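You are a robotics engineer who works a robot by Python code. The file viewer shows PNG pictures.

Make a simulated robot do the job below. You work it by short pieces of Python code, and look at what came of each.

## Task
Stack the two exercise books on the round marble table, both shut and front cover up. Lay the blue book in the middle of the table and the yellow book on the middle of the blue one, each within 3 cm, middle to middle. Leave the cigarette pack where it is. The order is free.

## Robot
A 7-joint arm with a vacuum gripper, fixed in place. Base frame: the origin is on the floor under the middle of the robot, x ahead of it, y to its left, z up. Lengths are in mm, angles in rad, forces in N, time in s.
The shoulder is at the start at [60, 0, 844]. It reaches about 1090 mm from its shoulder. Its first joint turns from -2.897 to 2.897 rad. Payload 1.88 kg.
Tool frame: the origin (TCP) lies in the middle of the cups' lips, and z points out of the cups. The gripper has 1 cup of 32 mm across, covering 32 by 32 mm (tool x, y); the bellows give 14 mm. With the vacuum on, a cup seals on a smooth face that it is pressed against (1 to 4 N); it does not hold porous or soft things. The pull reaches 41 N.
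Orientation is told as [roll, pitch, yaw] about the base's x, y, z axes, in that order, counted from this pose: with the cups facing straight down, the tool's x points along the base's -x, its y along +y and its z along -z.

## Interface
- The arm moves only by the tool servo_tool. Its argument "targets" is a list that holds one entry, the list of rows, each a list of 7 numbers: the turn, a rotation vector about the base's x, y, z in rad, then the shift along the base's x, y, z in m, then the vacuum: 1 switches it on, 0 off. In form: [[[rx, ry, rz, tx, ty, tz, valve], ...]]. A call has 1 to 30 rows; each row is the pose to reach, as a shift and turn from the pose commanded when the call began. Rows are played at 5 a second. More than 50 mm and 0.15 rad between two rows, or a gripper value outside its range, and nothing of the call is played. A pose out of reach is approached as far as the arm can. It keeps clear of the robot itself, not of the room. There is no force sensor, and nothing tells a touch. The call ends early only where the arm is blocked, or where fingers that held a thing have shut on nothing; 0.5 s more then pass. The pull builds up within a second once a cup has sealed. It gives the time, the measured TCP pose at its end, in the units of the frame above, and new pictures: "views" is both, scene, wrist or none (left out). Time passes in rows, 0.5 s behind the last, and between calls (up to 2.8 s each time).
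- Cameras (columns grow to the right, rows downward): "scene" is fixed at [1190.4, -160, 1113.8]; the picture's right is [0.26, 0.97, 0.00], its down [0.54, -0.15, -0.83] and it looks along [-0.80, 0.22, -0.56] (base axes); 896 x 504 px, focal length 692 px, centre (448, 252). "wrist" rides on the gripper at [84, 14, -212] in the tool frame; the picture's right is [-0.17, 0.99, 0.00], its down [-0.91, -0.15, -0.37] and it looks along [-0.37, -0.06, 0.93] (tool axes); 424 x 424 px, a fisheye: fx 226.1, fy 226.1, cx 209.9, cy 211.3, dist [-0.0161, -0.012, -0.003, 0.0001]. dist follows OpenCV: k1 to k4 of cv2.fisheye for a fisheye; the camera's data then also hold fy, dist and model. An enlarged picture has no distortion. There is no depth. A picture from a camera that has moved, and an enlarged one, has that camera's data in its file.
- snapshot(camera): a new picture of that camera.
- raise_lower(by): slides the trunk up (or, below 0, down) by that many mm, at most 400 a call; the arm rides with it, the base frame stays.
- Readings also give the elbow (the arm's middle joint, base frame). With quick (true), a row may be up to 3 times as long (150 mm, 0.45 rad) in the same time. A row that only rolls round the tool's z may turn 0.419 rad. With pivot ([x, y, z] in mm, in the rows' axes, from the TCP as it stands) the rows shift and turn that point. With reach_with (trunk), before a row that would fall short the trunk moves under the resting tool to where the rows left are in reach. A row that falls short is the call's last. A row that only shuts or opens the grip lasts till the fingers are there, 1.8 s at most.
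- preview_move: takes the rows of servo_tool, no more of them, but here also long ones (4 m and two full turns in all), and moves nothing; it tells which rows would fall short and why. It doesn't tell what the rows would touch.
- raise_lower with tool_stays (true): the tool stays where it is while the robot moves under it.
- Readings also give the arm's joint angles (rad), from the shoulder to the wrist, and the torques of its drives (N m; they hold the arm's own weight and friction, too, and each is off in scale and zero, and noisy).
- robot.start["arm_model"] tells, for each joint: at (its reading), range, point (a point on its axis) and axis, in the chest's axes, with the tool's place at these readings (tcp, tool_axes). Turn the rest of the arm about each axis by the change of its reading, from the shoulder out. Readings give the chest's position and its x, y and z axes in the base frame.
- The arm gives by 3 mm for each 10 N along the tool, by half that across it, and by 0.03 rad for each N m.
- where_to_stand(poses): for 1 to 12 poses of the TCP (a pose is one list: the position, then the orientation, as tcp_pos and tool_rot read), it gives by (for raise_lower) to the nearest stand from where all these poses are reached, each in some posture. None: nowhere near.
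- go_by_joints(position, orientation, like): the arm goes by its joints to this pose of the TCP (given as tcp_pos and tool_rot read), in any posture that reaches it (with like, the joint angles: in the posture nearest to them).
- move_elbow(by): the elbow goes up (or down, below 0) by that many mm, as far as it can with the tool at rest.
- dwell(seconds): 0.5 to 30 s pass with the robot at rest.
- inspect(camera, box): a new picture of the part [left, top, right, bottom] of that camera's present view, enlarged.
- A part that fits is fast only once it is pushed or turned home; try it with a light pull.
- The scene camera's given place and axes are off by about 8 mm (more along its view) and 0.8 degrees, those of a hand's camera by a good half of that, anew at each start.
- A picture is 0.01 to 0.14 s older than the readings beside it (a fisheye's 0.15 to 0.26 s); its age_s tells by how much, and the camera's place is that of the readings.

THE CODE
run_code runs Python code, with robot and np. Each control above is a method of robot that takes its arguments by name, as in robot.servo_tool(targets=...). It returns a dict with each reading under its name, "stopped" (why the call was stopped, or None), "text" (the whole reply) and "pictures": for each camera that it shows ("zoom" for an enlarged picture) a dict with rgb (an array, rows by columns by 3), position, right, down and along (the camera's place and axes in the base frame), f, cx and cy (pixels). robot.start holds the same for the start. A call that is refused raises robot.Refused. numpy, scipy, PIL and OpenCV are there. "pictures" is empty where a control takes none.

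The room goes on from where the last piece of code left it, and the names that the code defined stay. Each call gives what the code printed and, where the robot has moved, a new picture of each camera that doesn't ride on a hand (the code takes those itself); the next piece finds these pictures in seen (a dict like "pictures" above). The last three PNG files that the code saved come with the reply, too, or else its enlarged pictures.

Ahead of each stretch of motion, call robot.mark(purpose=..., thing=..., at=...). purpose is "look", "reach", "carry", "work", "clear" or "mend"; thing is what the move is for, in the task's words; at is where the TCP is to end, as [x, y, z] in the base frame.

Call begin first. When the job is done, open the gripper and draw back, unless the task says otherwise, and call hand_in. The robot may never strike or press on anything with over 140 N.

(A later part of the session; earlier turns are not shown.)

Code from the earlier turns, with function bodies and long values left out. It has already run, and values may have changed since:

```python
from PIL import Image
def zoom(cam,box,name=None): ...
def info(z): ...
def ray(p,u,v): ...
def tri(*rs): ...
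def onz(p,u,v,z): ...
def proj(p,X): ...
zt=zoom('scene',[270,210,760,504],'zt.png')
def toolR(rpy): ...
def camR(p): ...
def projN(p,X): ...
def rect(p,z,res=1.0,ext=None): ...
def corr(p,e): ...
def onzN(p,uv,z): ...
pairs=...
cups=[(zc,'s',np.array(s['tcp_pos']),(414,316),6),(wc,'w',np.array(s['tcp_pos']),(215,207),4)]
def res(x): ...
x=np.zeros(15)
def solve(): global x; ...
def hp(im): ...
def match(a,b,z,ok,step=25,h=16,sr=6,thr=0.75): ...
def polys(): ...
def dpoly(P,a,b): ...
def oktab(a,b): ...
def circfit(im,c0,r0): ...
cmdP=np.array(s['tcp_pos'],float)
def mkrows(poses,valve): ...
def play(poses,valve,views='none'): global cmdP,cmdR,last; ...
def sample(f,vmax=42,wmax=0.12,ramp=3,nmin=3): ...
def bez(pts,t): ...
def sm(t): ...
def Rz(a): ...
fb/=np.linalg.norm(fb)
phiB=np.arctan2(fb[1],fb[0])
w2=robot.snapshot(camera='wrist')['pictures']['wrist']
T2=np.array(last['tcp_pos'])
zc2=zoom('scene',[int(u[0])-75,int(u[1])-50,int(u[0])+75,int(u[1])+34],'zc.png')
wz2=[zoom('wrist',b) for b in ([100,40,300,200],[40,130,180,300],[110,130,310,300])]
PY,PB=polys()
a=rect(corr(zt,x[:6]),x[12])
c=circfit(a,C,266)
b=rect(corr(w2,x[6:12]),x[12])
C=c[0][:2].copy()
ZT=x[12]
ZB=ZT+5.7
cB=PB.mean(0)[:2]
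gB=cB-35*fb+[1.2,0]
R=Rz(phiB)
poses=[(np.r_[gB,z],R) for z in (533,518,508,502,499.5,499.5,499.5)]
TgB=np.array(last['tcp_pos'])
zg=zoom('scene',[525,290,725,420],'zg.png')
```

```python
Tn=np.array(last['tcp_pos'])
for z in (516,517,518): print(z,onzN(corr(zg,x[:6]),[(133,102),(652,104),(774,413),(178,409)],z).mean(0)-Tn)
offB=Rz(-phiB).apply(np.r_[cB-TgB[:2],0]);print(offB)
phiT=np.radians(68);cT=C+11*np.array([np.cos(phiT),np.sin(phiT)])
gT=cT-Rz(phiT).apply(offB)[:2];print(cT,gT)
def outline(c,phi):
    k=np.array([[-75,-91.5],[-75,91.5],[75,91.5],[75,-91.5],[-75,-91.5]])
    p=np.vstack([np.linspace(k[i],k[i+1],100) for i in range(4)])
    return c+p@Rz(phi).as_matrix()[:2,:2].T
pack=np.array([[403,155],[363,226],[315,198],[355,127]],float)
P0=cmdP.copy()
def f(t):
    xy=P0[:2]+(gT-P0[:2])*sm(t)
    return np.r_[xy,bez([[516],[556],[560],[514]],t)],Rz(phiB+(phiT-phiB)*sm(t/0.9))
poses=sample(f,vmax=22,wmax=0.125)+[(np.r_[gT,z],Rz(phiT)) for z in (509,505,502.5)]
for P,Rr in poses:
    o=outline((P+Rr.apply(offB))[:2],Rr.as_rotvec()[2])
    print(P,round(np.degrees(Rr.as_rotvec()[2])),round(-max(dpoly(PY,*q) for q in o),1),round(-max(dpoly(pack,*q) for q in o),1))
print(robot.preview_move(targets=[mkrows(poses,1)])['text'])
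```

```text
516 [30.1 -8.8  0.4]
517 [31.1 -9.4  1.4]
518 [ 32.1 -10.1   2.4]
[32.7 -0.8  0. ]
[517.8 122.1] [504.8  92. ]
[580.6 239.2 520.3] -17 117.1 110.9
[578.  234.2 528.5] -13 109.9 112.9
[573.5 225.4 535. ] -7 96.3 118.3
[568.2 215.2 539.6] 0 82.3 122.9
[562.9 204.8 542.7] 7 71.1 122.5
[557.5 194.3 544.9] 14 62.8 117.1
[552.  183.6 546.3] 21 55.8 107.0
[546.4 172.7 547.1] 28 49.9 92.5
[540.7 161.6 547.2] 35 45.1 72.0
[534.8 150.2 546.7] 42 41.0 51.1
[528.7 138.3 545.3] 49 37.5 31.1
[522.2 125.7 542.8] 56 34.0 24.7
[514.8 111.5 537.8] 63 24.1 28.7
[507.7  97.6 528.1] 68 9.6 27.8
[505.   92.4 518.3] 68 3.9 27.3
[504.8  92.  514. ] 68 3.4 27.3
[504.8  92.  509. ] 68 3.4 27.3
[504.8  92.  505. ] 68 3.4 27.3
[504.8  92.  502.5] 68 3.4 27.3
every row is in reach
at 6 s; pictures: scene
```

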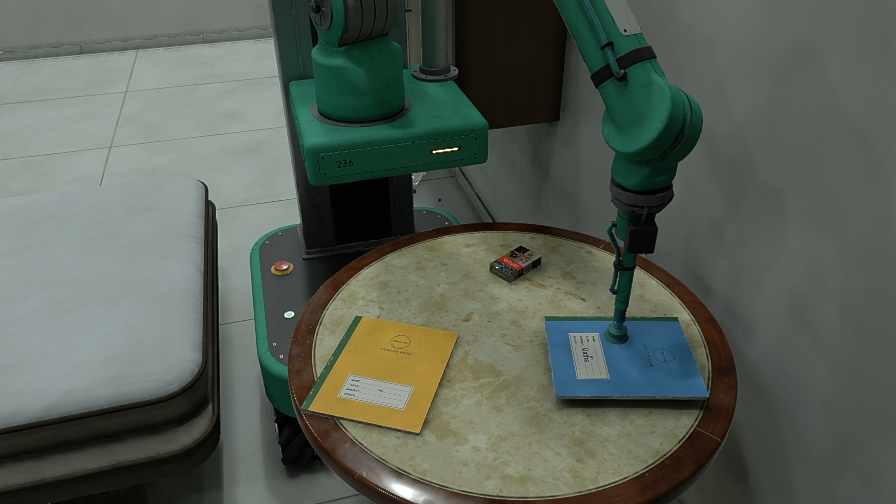

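```python
robot.mark(purpose='carry',thing='blue book',at=[float(gT[0]),float(gT[1]),502.5])
play(poses[:-3],1)
zg=zoom('scene',[410,270,630,410],'zg.png')
wg=zoom('wrist',[100,100,320,300],'wg.png')
Image.fromarray(np.hstack([rect(corr(zg,x[:6]),515,.5,(380,660,-30,250)),rect(corr(wg,x[6:12]),515,.5,(380,660,-30,250))])).save('r.png')
```

```text
t: 9.9
tcp_pos: [503.5, 91.7, 515.5]
tool_rot: [0.004, 0.002, 1.185]
joint angles: [-0.202, 0.209, 0.707, 1.681, -0.162, 0.635, -1.145]
joint torques: [-0.88, -0.89, 1.56, 2.92, -0.04, 0.06, 0.22]
elbow: [276.8, 43.9, 1130.0]
joints allow a turn about the tool's z of: [4.189, -1.745]
trunk travel left (down, up): [-287.0, 303.0]
chest position: [-0.7, 0.6, 843.9]
chest axes: [[1.0, 0.0, 0.0006], [0.0, 1.0, -0.0004], [-0.0006, 0.0004, 1.0]]
stopped None cmd [504.8  92.  514. ]
at 10 s; pictures: scene, zg.png, wg.png, r.png
```

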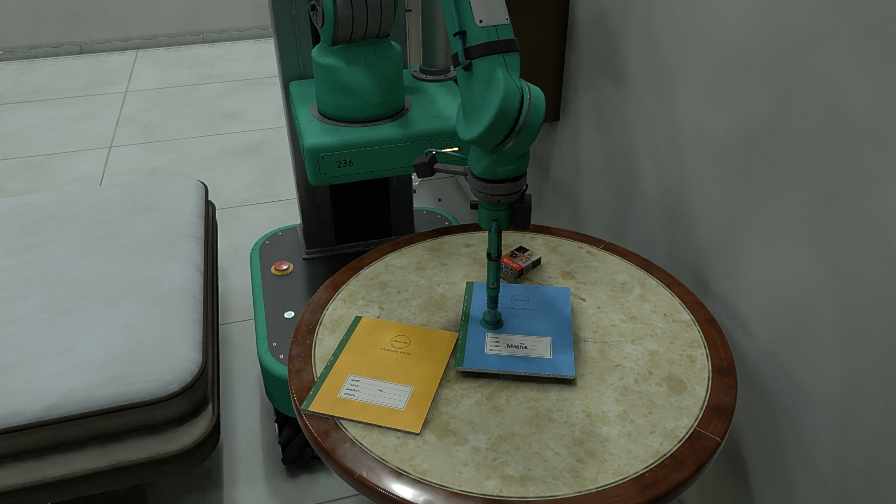

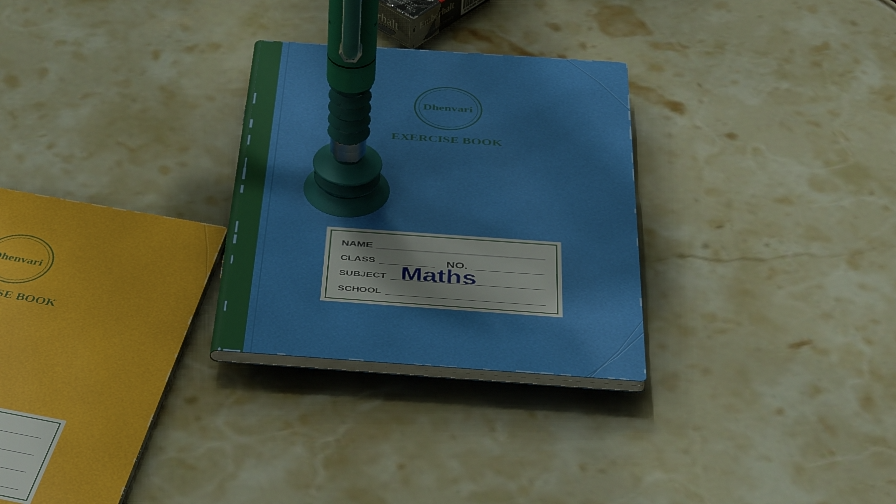

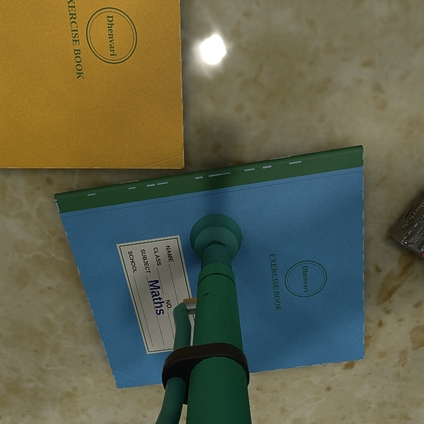

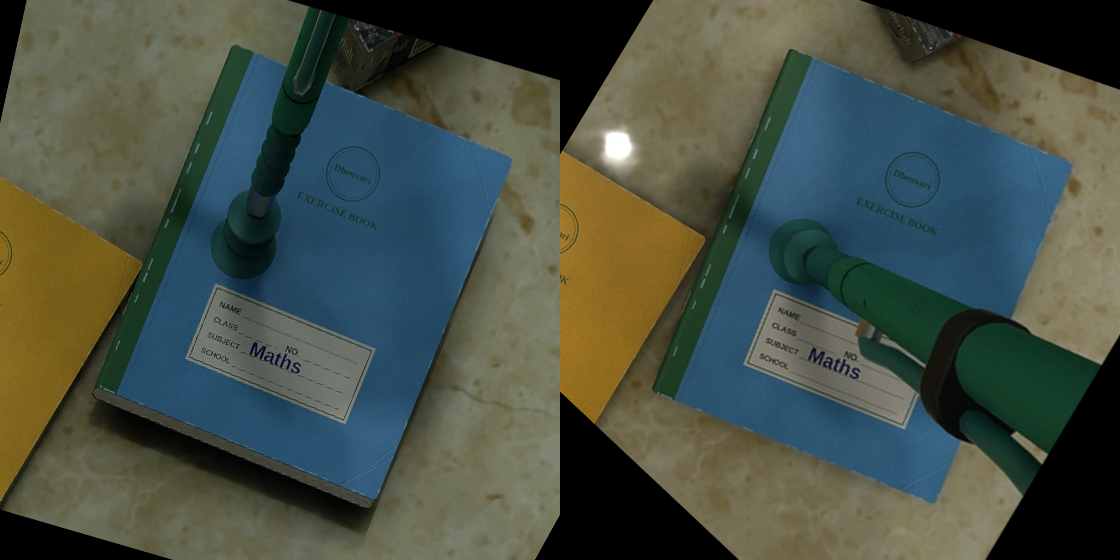

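```python
gT2=gT+[0.6,1.5];RT=Rz(phiT)
play([(np.r_[gT2,z],RT) for z in (509,504.5,501.5)],1)
zg=zoom('scene',[410,270,630,410],'zg.png')
robot.mark(purpose='clear',thing='blue book',at=[float(gT2[0]),float(gT2[1]),525.])
play([(np.r_[gT2,z],RT) for z in (501.5,501.5,501.5,505,513,525)],0)
zh=zoom('scene',[410,270,630,410],'zh.png')
Image.fromarray(rect(corr(zh,x[:6]),ZB,.5,(380,660,-30,250))).save('r.png')
```

```text
t: 10.8
tcp_pos: [503.7, 93.0, 501.7]
tool_rot: [-0.002, -0.001, 1.183]
joint angles: [-0.206, 0.23, 0.721, 1.67, -0.154, 0.604, -1.133]
joint torques: [-0.56, 0.27, 3.0, 3.16, 0.01, 0.22, 0.13]
elbow: [284.9, 47.8, 1120.7]
joints allow a turn about the tool's z of: [4.189, -1.745]
trunk travel left (down, up): [-287.0, 303.0]
chest position: [-0.7, 0.6, 844.0]
chest axes: [[1.0, 0.0, 0.0006], [0.0, 1.0, -0.0003], [-0.0006, 0.0003, 1.0]]
stopped None cmd [505.4  93.5 501.5]
t: 13.3
tcp_pos: [503.7, 94.3, 525.8]
tool_rot: [0.0, -0.001, 1.183]
joint angles: [-0.208, 0.192, 0.696, 1.691, -0.168, 0.653, -1.143]
joint torques: [-0.58, -19.13, -14.69, -6.3, -0.11, 0.06, 0.1]
elbow: [269.8, 47.7, 1134.0]
joints allow a turn about the tool's z of: [4.189, -1.745]
trunk travel left (down, up): [-287.0, 303.0]
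chest position: [1.0, 1.1, 843.6]
chest axes: [[1.0, 0.0, -0.0005], [0.0, 1.0, -0.0005], [0.0005, 0.0005, 1.0]]
stopped None cmd [505.4  93.5 525. ]
at 13 s; pictures: scene, zg.png, zh.png, r.png
```

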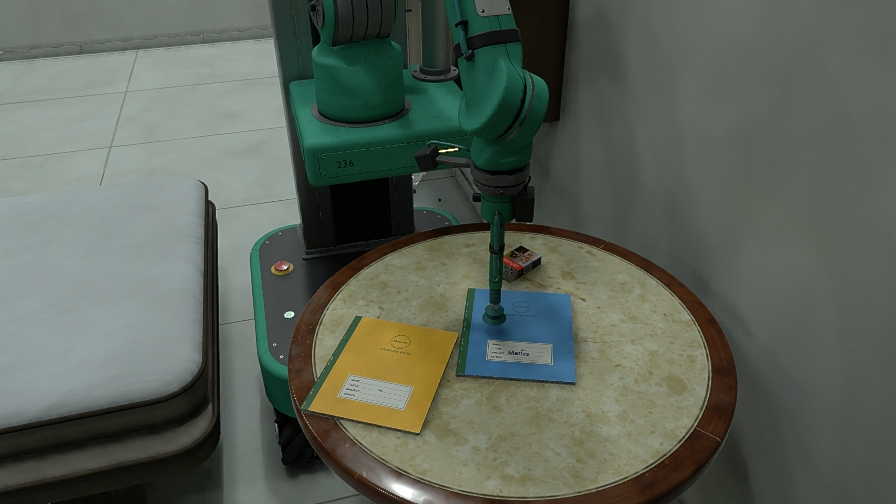

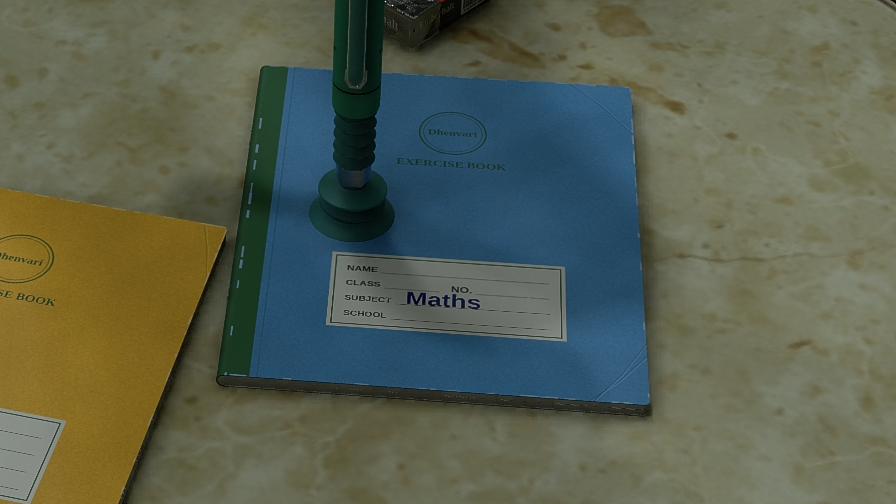

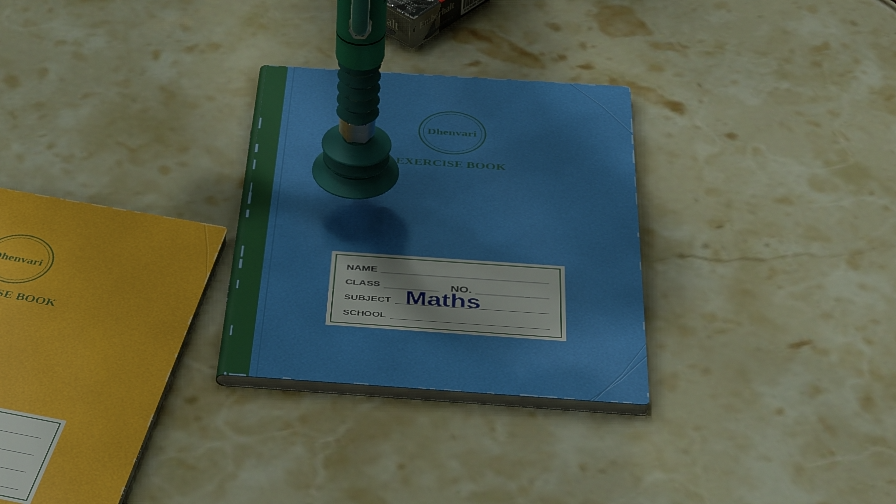

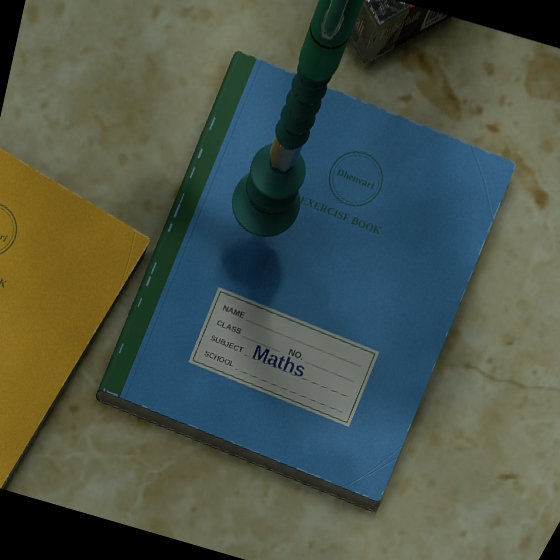

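```python
PB2=onzN(corr(zh,x[:6]),[(260,65),(631,86),(649,403),(217,374)],ZB);cB2=PB2.mean(0)[:2]
def ang(v): return np.arctan2(v[1],v[0])
phiB2=ang(PB2[1]+PB2[2]-PB2[0]-PB2[3]);phiY=ang(PY[1]+PY[2]-PY[0]-PY[3]);cY=PY.mean(0)[:2]
print(cB2,np.linalg.norm(cB2-C),np.degrees([phiB2,phiY]),cY)
P0=cmdP.copy();RY=Rz(phiY)
poses=sample(lambda t:(np.r_[P0[:2]+(cY-P0[:2])*sm(t),bez([[525],[550],[560],[512]],t)],Rz(phiT+(phiY-phiT)*sm(t))),vmax=38)
n=len(poses);poses+=[(np.r_[cY,z],RY) for z in (506,501.5,499.5,499.5,499.5)]
robot.mark(purpose='reach',thing='yellow book',at=[float(cY[0]),float(cY[1]),500.])
play(poses,[0]*(n+1)+[1]*4)
TgY=np.array(last['tcp_pos']);yawgY=last['tool_rot'][2]
zg=zoom('scene',[285,300,485,450],'zg.png')
```

```text
[517.8 123.7] 12.600787550470299 [68.3 59.3] [539.  -66.2]
t: 16.0
tcp_pos: [538.7, -66.4, 501.5]
tool_rot: [0.003, -0.001, 1.031]
joint angles: [0.14, 0.307, 0.677, 1.595, -0.164, 0.654, -1.342]
joint torques: [-0.48, 1.05, 3.64, 4.05, -0.07, 0.32, 0.14]
elbow: [303.0, -36.3, 1109.3]
joints allow a turn about the tool's z of: [4.363, -1.571]
trunk travel left (down, up): [-287.0, 303.0]
chest position: [-0.7, -0.5, 844.1]
chest axes: [[1.0, 0.0, 0.0006], [0.0, 1.0, -0.0004], [-0.0006, 0.0004, 1.0]]
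stopped None cmd [539.  -66.2 499.5]
at 16 s; pictures: scene, zg.png
```

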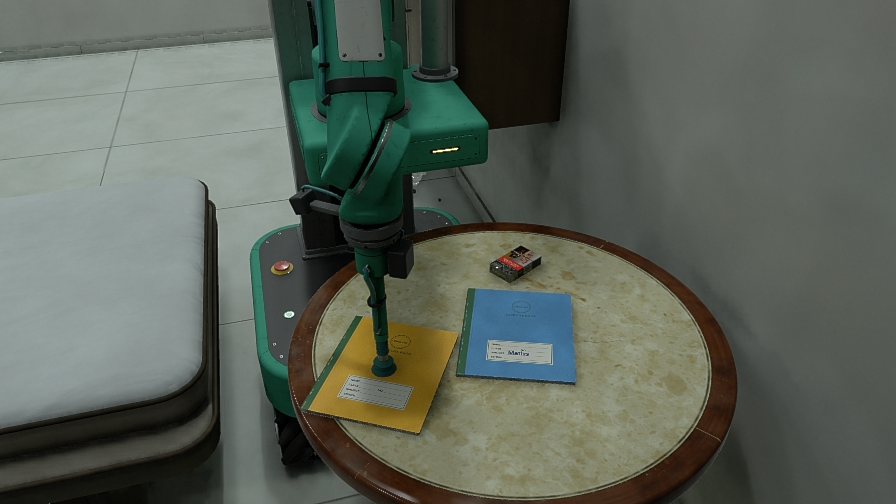

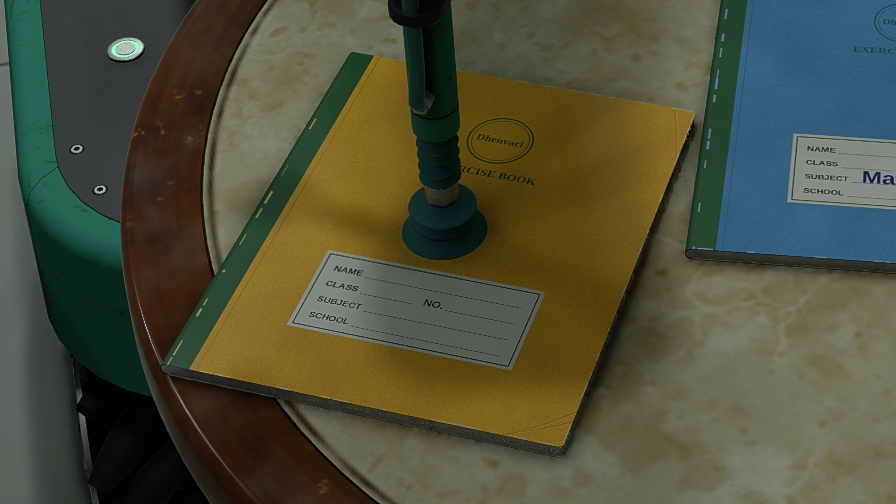

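```python
robot.mark(purpose='carry',thing='yellow book',at=[float(cB2[0]),float(cB2[1]),507.])
play([(np.r_[cY,z],RY) for z in (504,512,521)],1)
zg=zoom('scene',[285,290,485,440],'zg.png')
```

```text
t: 17.7
tcp_pos: [539.1, -66.4, 521.2]
tool_rot: [0.003, -0.001, 1.031]
joint angles: [0.14, 0.274, 0.658, 1.611, -0.175, 0.696, -1.353]
joint torques: [-0.93, -0.19, 2.33, 2.44, -0.2, 0.14, 0.15]
elbow: [293.6, -32.8, 1120.4]
joints allow a turn about the tool's z of: [4.363, -1.571]
trunk travel left (down, up): [-287.0, 303.0]
chest position: [-0.7, -0.5, 844.1]
chest axes: [[1.0, 0.0, 0.0006], [0.0, 1.0, -0.0004], [-0.0006, 0.0004, 1.0]]
stopped None cmd [539.  -66.2 521. ]
at 18 s; pictures: scene, zg.png
```

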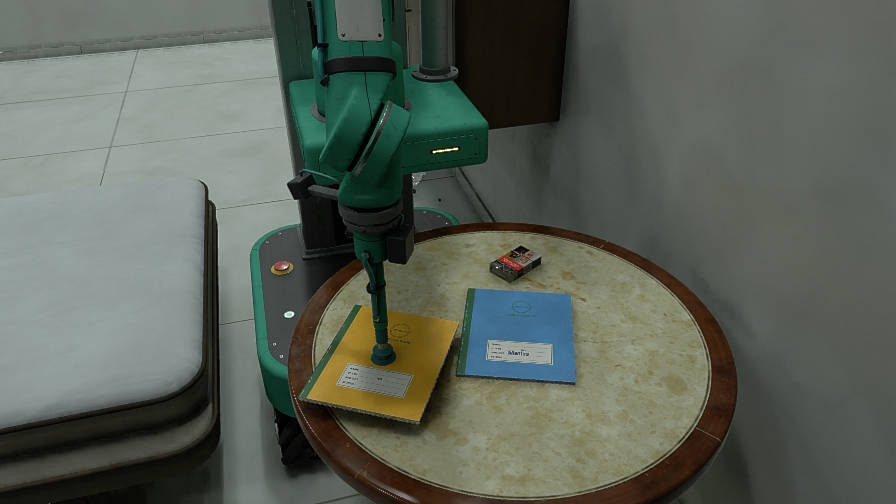

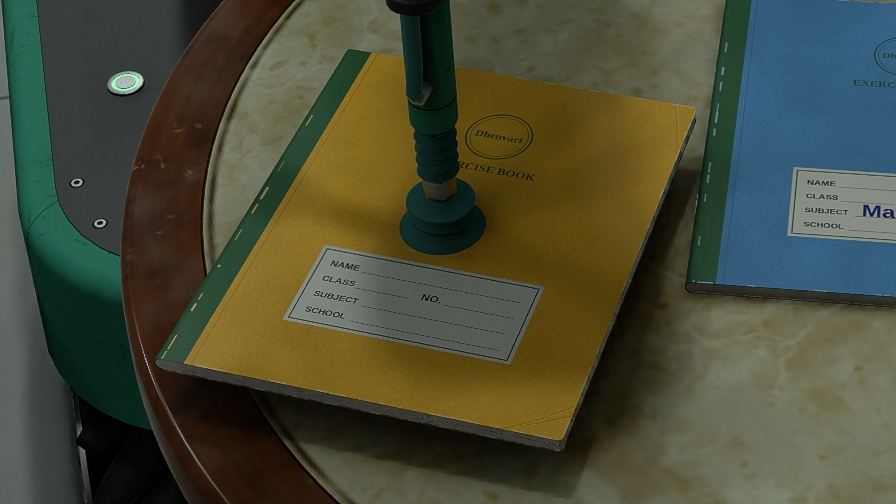

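```python
P0=cmdP.copy();g=cB2+[0.9,0.1];RF=Rz(phiB2)
poses=sample(lambda t:(np.r_[P0[:2]+(g-P0[:2])*sm(t),bez([[521],[552],[556],[517]],t)],Rz(phiY+(phiB2-phiY)*sm(t))),vmax=28)
poses+=[(np.r_[g,z],RF) for z in (512.5,509,507)]
play(poses,1)
zg=zoom('scene',[410,270,630,410],'zg.png')
```

```text
t: 20.7
tcp_pos: [518.5, 123.6, 509.0]
tool_rot: [0.002, -0.004, 1.191]
joint angles: [-0.26, 0.269, 0.689, 1.621, -0.161, 0.651, -1.101]
joint torques: [-0.42, 0.0, 2.72, 3.16, -0.08, -0.28, 0.24]
elbow: [289.9, 59.8, 1118.1]
joints allow a turn about the tool's z of: [4.014, -1.92]
trunk travel left (down, up): [-287.0, 303.0]
chest position: [-0.7, -0.5, 844.2]
chest axes: [[1.0, 0.0, 0.0006], [0.0, 1.0, -0.0003], [-0.0006, 0.0003, 1.0]]
stopped None cmd [518.7 123.8 507. ]
at 21 s; pictures: scene, zg.png
```

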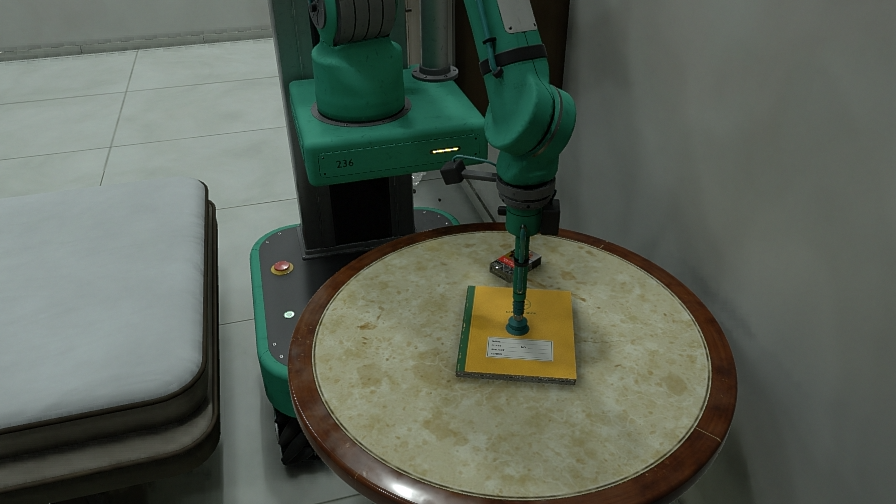

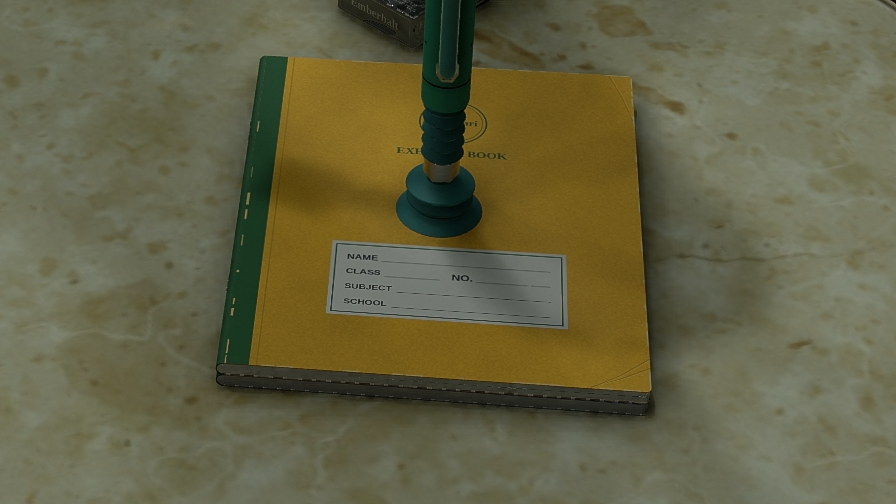

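```python
robot.mark(purpose='clear',thing='yellow book',at=[float(g[0]),float(g[1]),660.])
play([(np.r_[g,z],RF) for z in (507,507,507,511,521,542,574,610,642,660)],0)
zf=zoom('scene',[410,270,630,410],'zf.png')
zt2=zoom('scene',[270,210,760,504])
a2=rect(corr(zt2,x[:6]),ZT);cf=circfit(a2,C,267);print('table',cf)
PY2=onzN(corr(zf,x[:6]),[(260,56),(632,76),(651,391),(217,362)],ZB+5.7)
print('yellow',PY2.mean(0),'to blue',np.linalg.norm(PY2.mean(0)[:2]-cB2),'blue to table',np.linalg.norm(cB2-cf[0][:2]))
Image.fromarray(np.hstack([a,a2])).save('r.png')
```

```text
t: 24.3
tcp_pos: [519.2, 124.7, 660.0]
tool_rot: [0.002, -0.002, 1.191]
joint angles: [-0.262, 0.073, 0.52, 1.684, -0.265, 1.009, -1.199]
joint torques: [-0.32, -17.22, -13.95, -8.16, -0.07, 0.16, 0.11]
elbow: [214.4, 41.4, 1185.6]
joints allow a turn about the tool's z of: [4.189, -1.745]
trunk travel left (down, up): [-287.0, 303.0]
chest position: [0.4, -0.0, 843.3]
chest axes: [[1.0, 0.0, -0.0004], [0.0, 1.0, -0.0006], [0.0004, 0.0006, 1.0]]
stopped None cmd [518.7 123.8 660. ]
table (array([513.7, 111.9, 267.4]), np.float64(0.13835813562974408), 196)
yellow [518.3 123.6 509.9] to blue 0.5052153698419415 blue to table 12.597013778393414
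at 24 s; pictures: scene, zf.png, r.png
```

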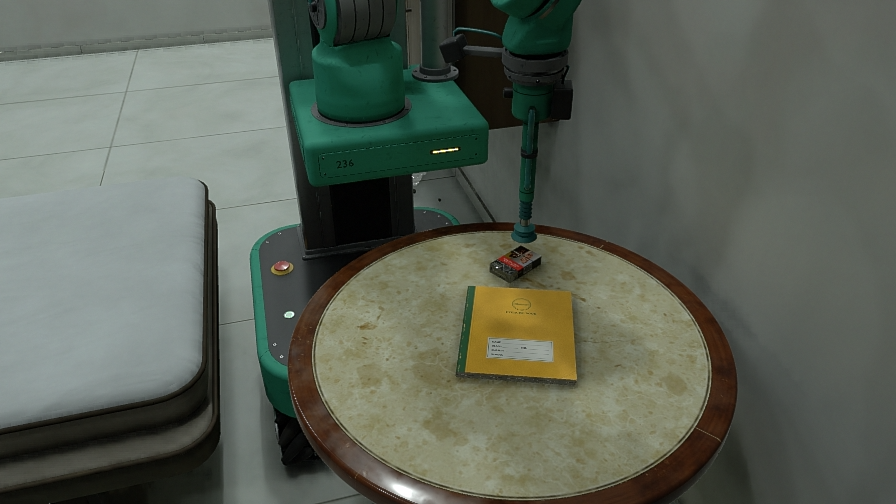

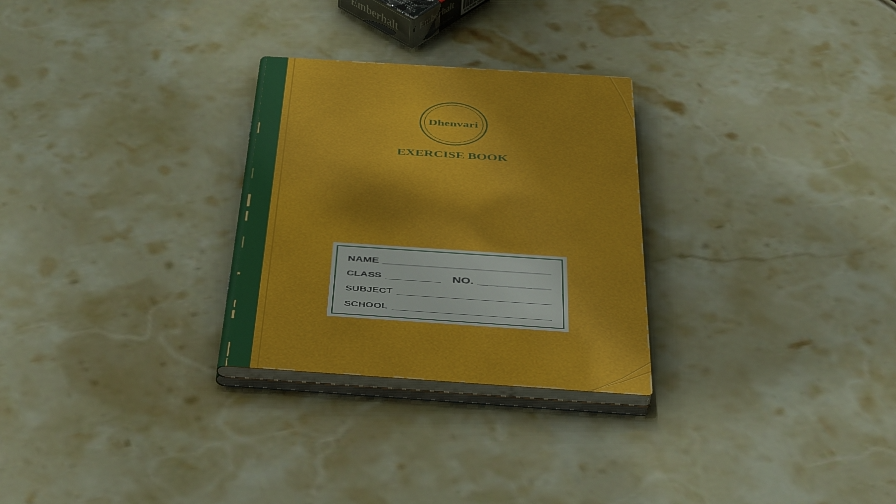

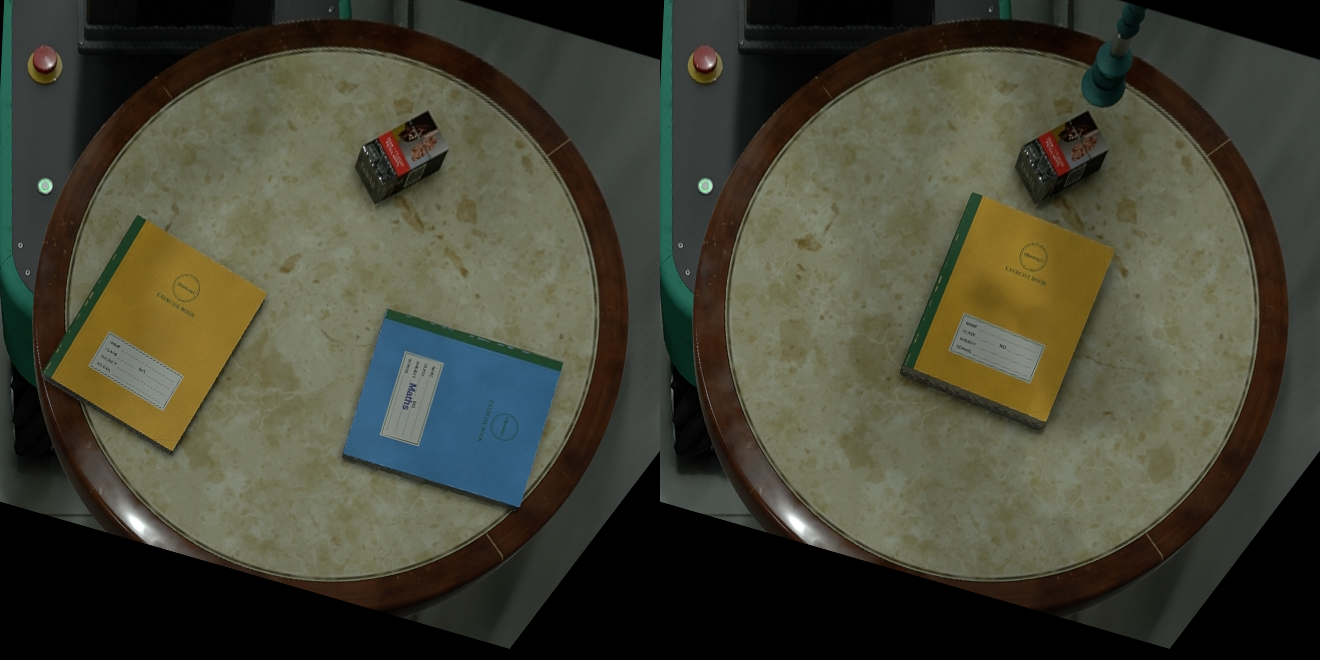

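Request:
hand_in()

```text
Handed in.
```

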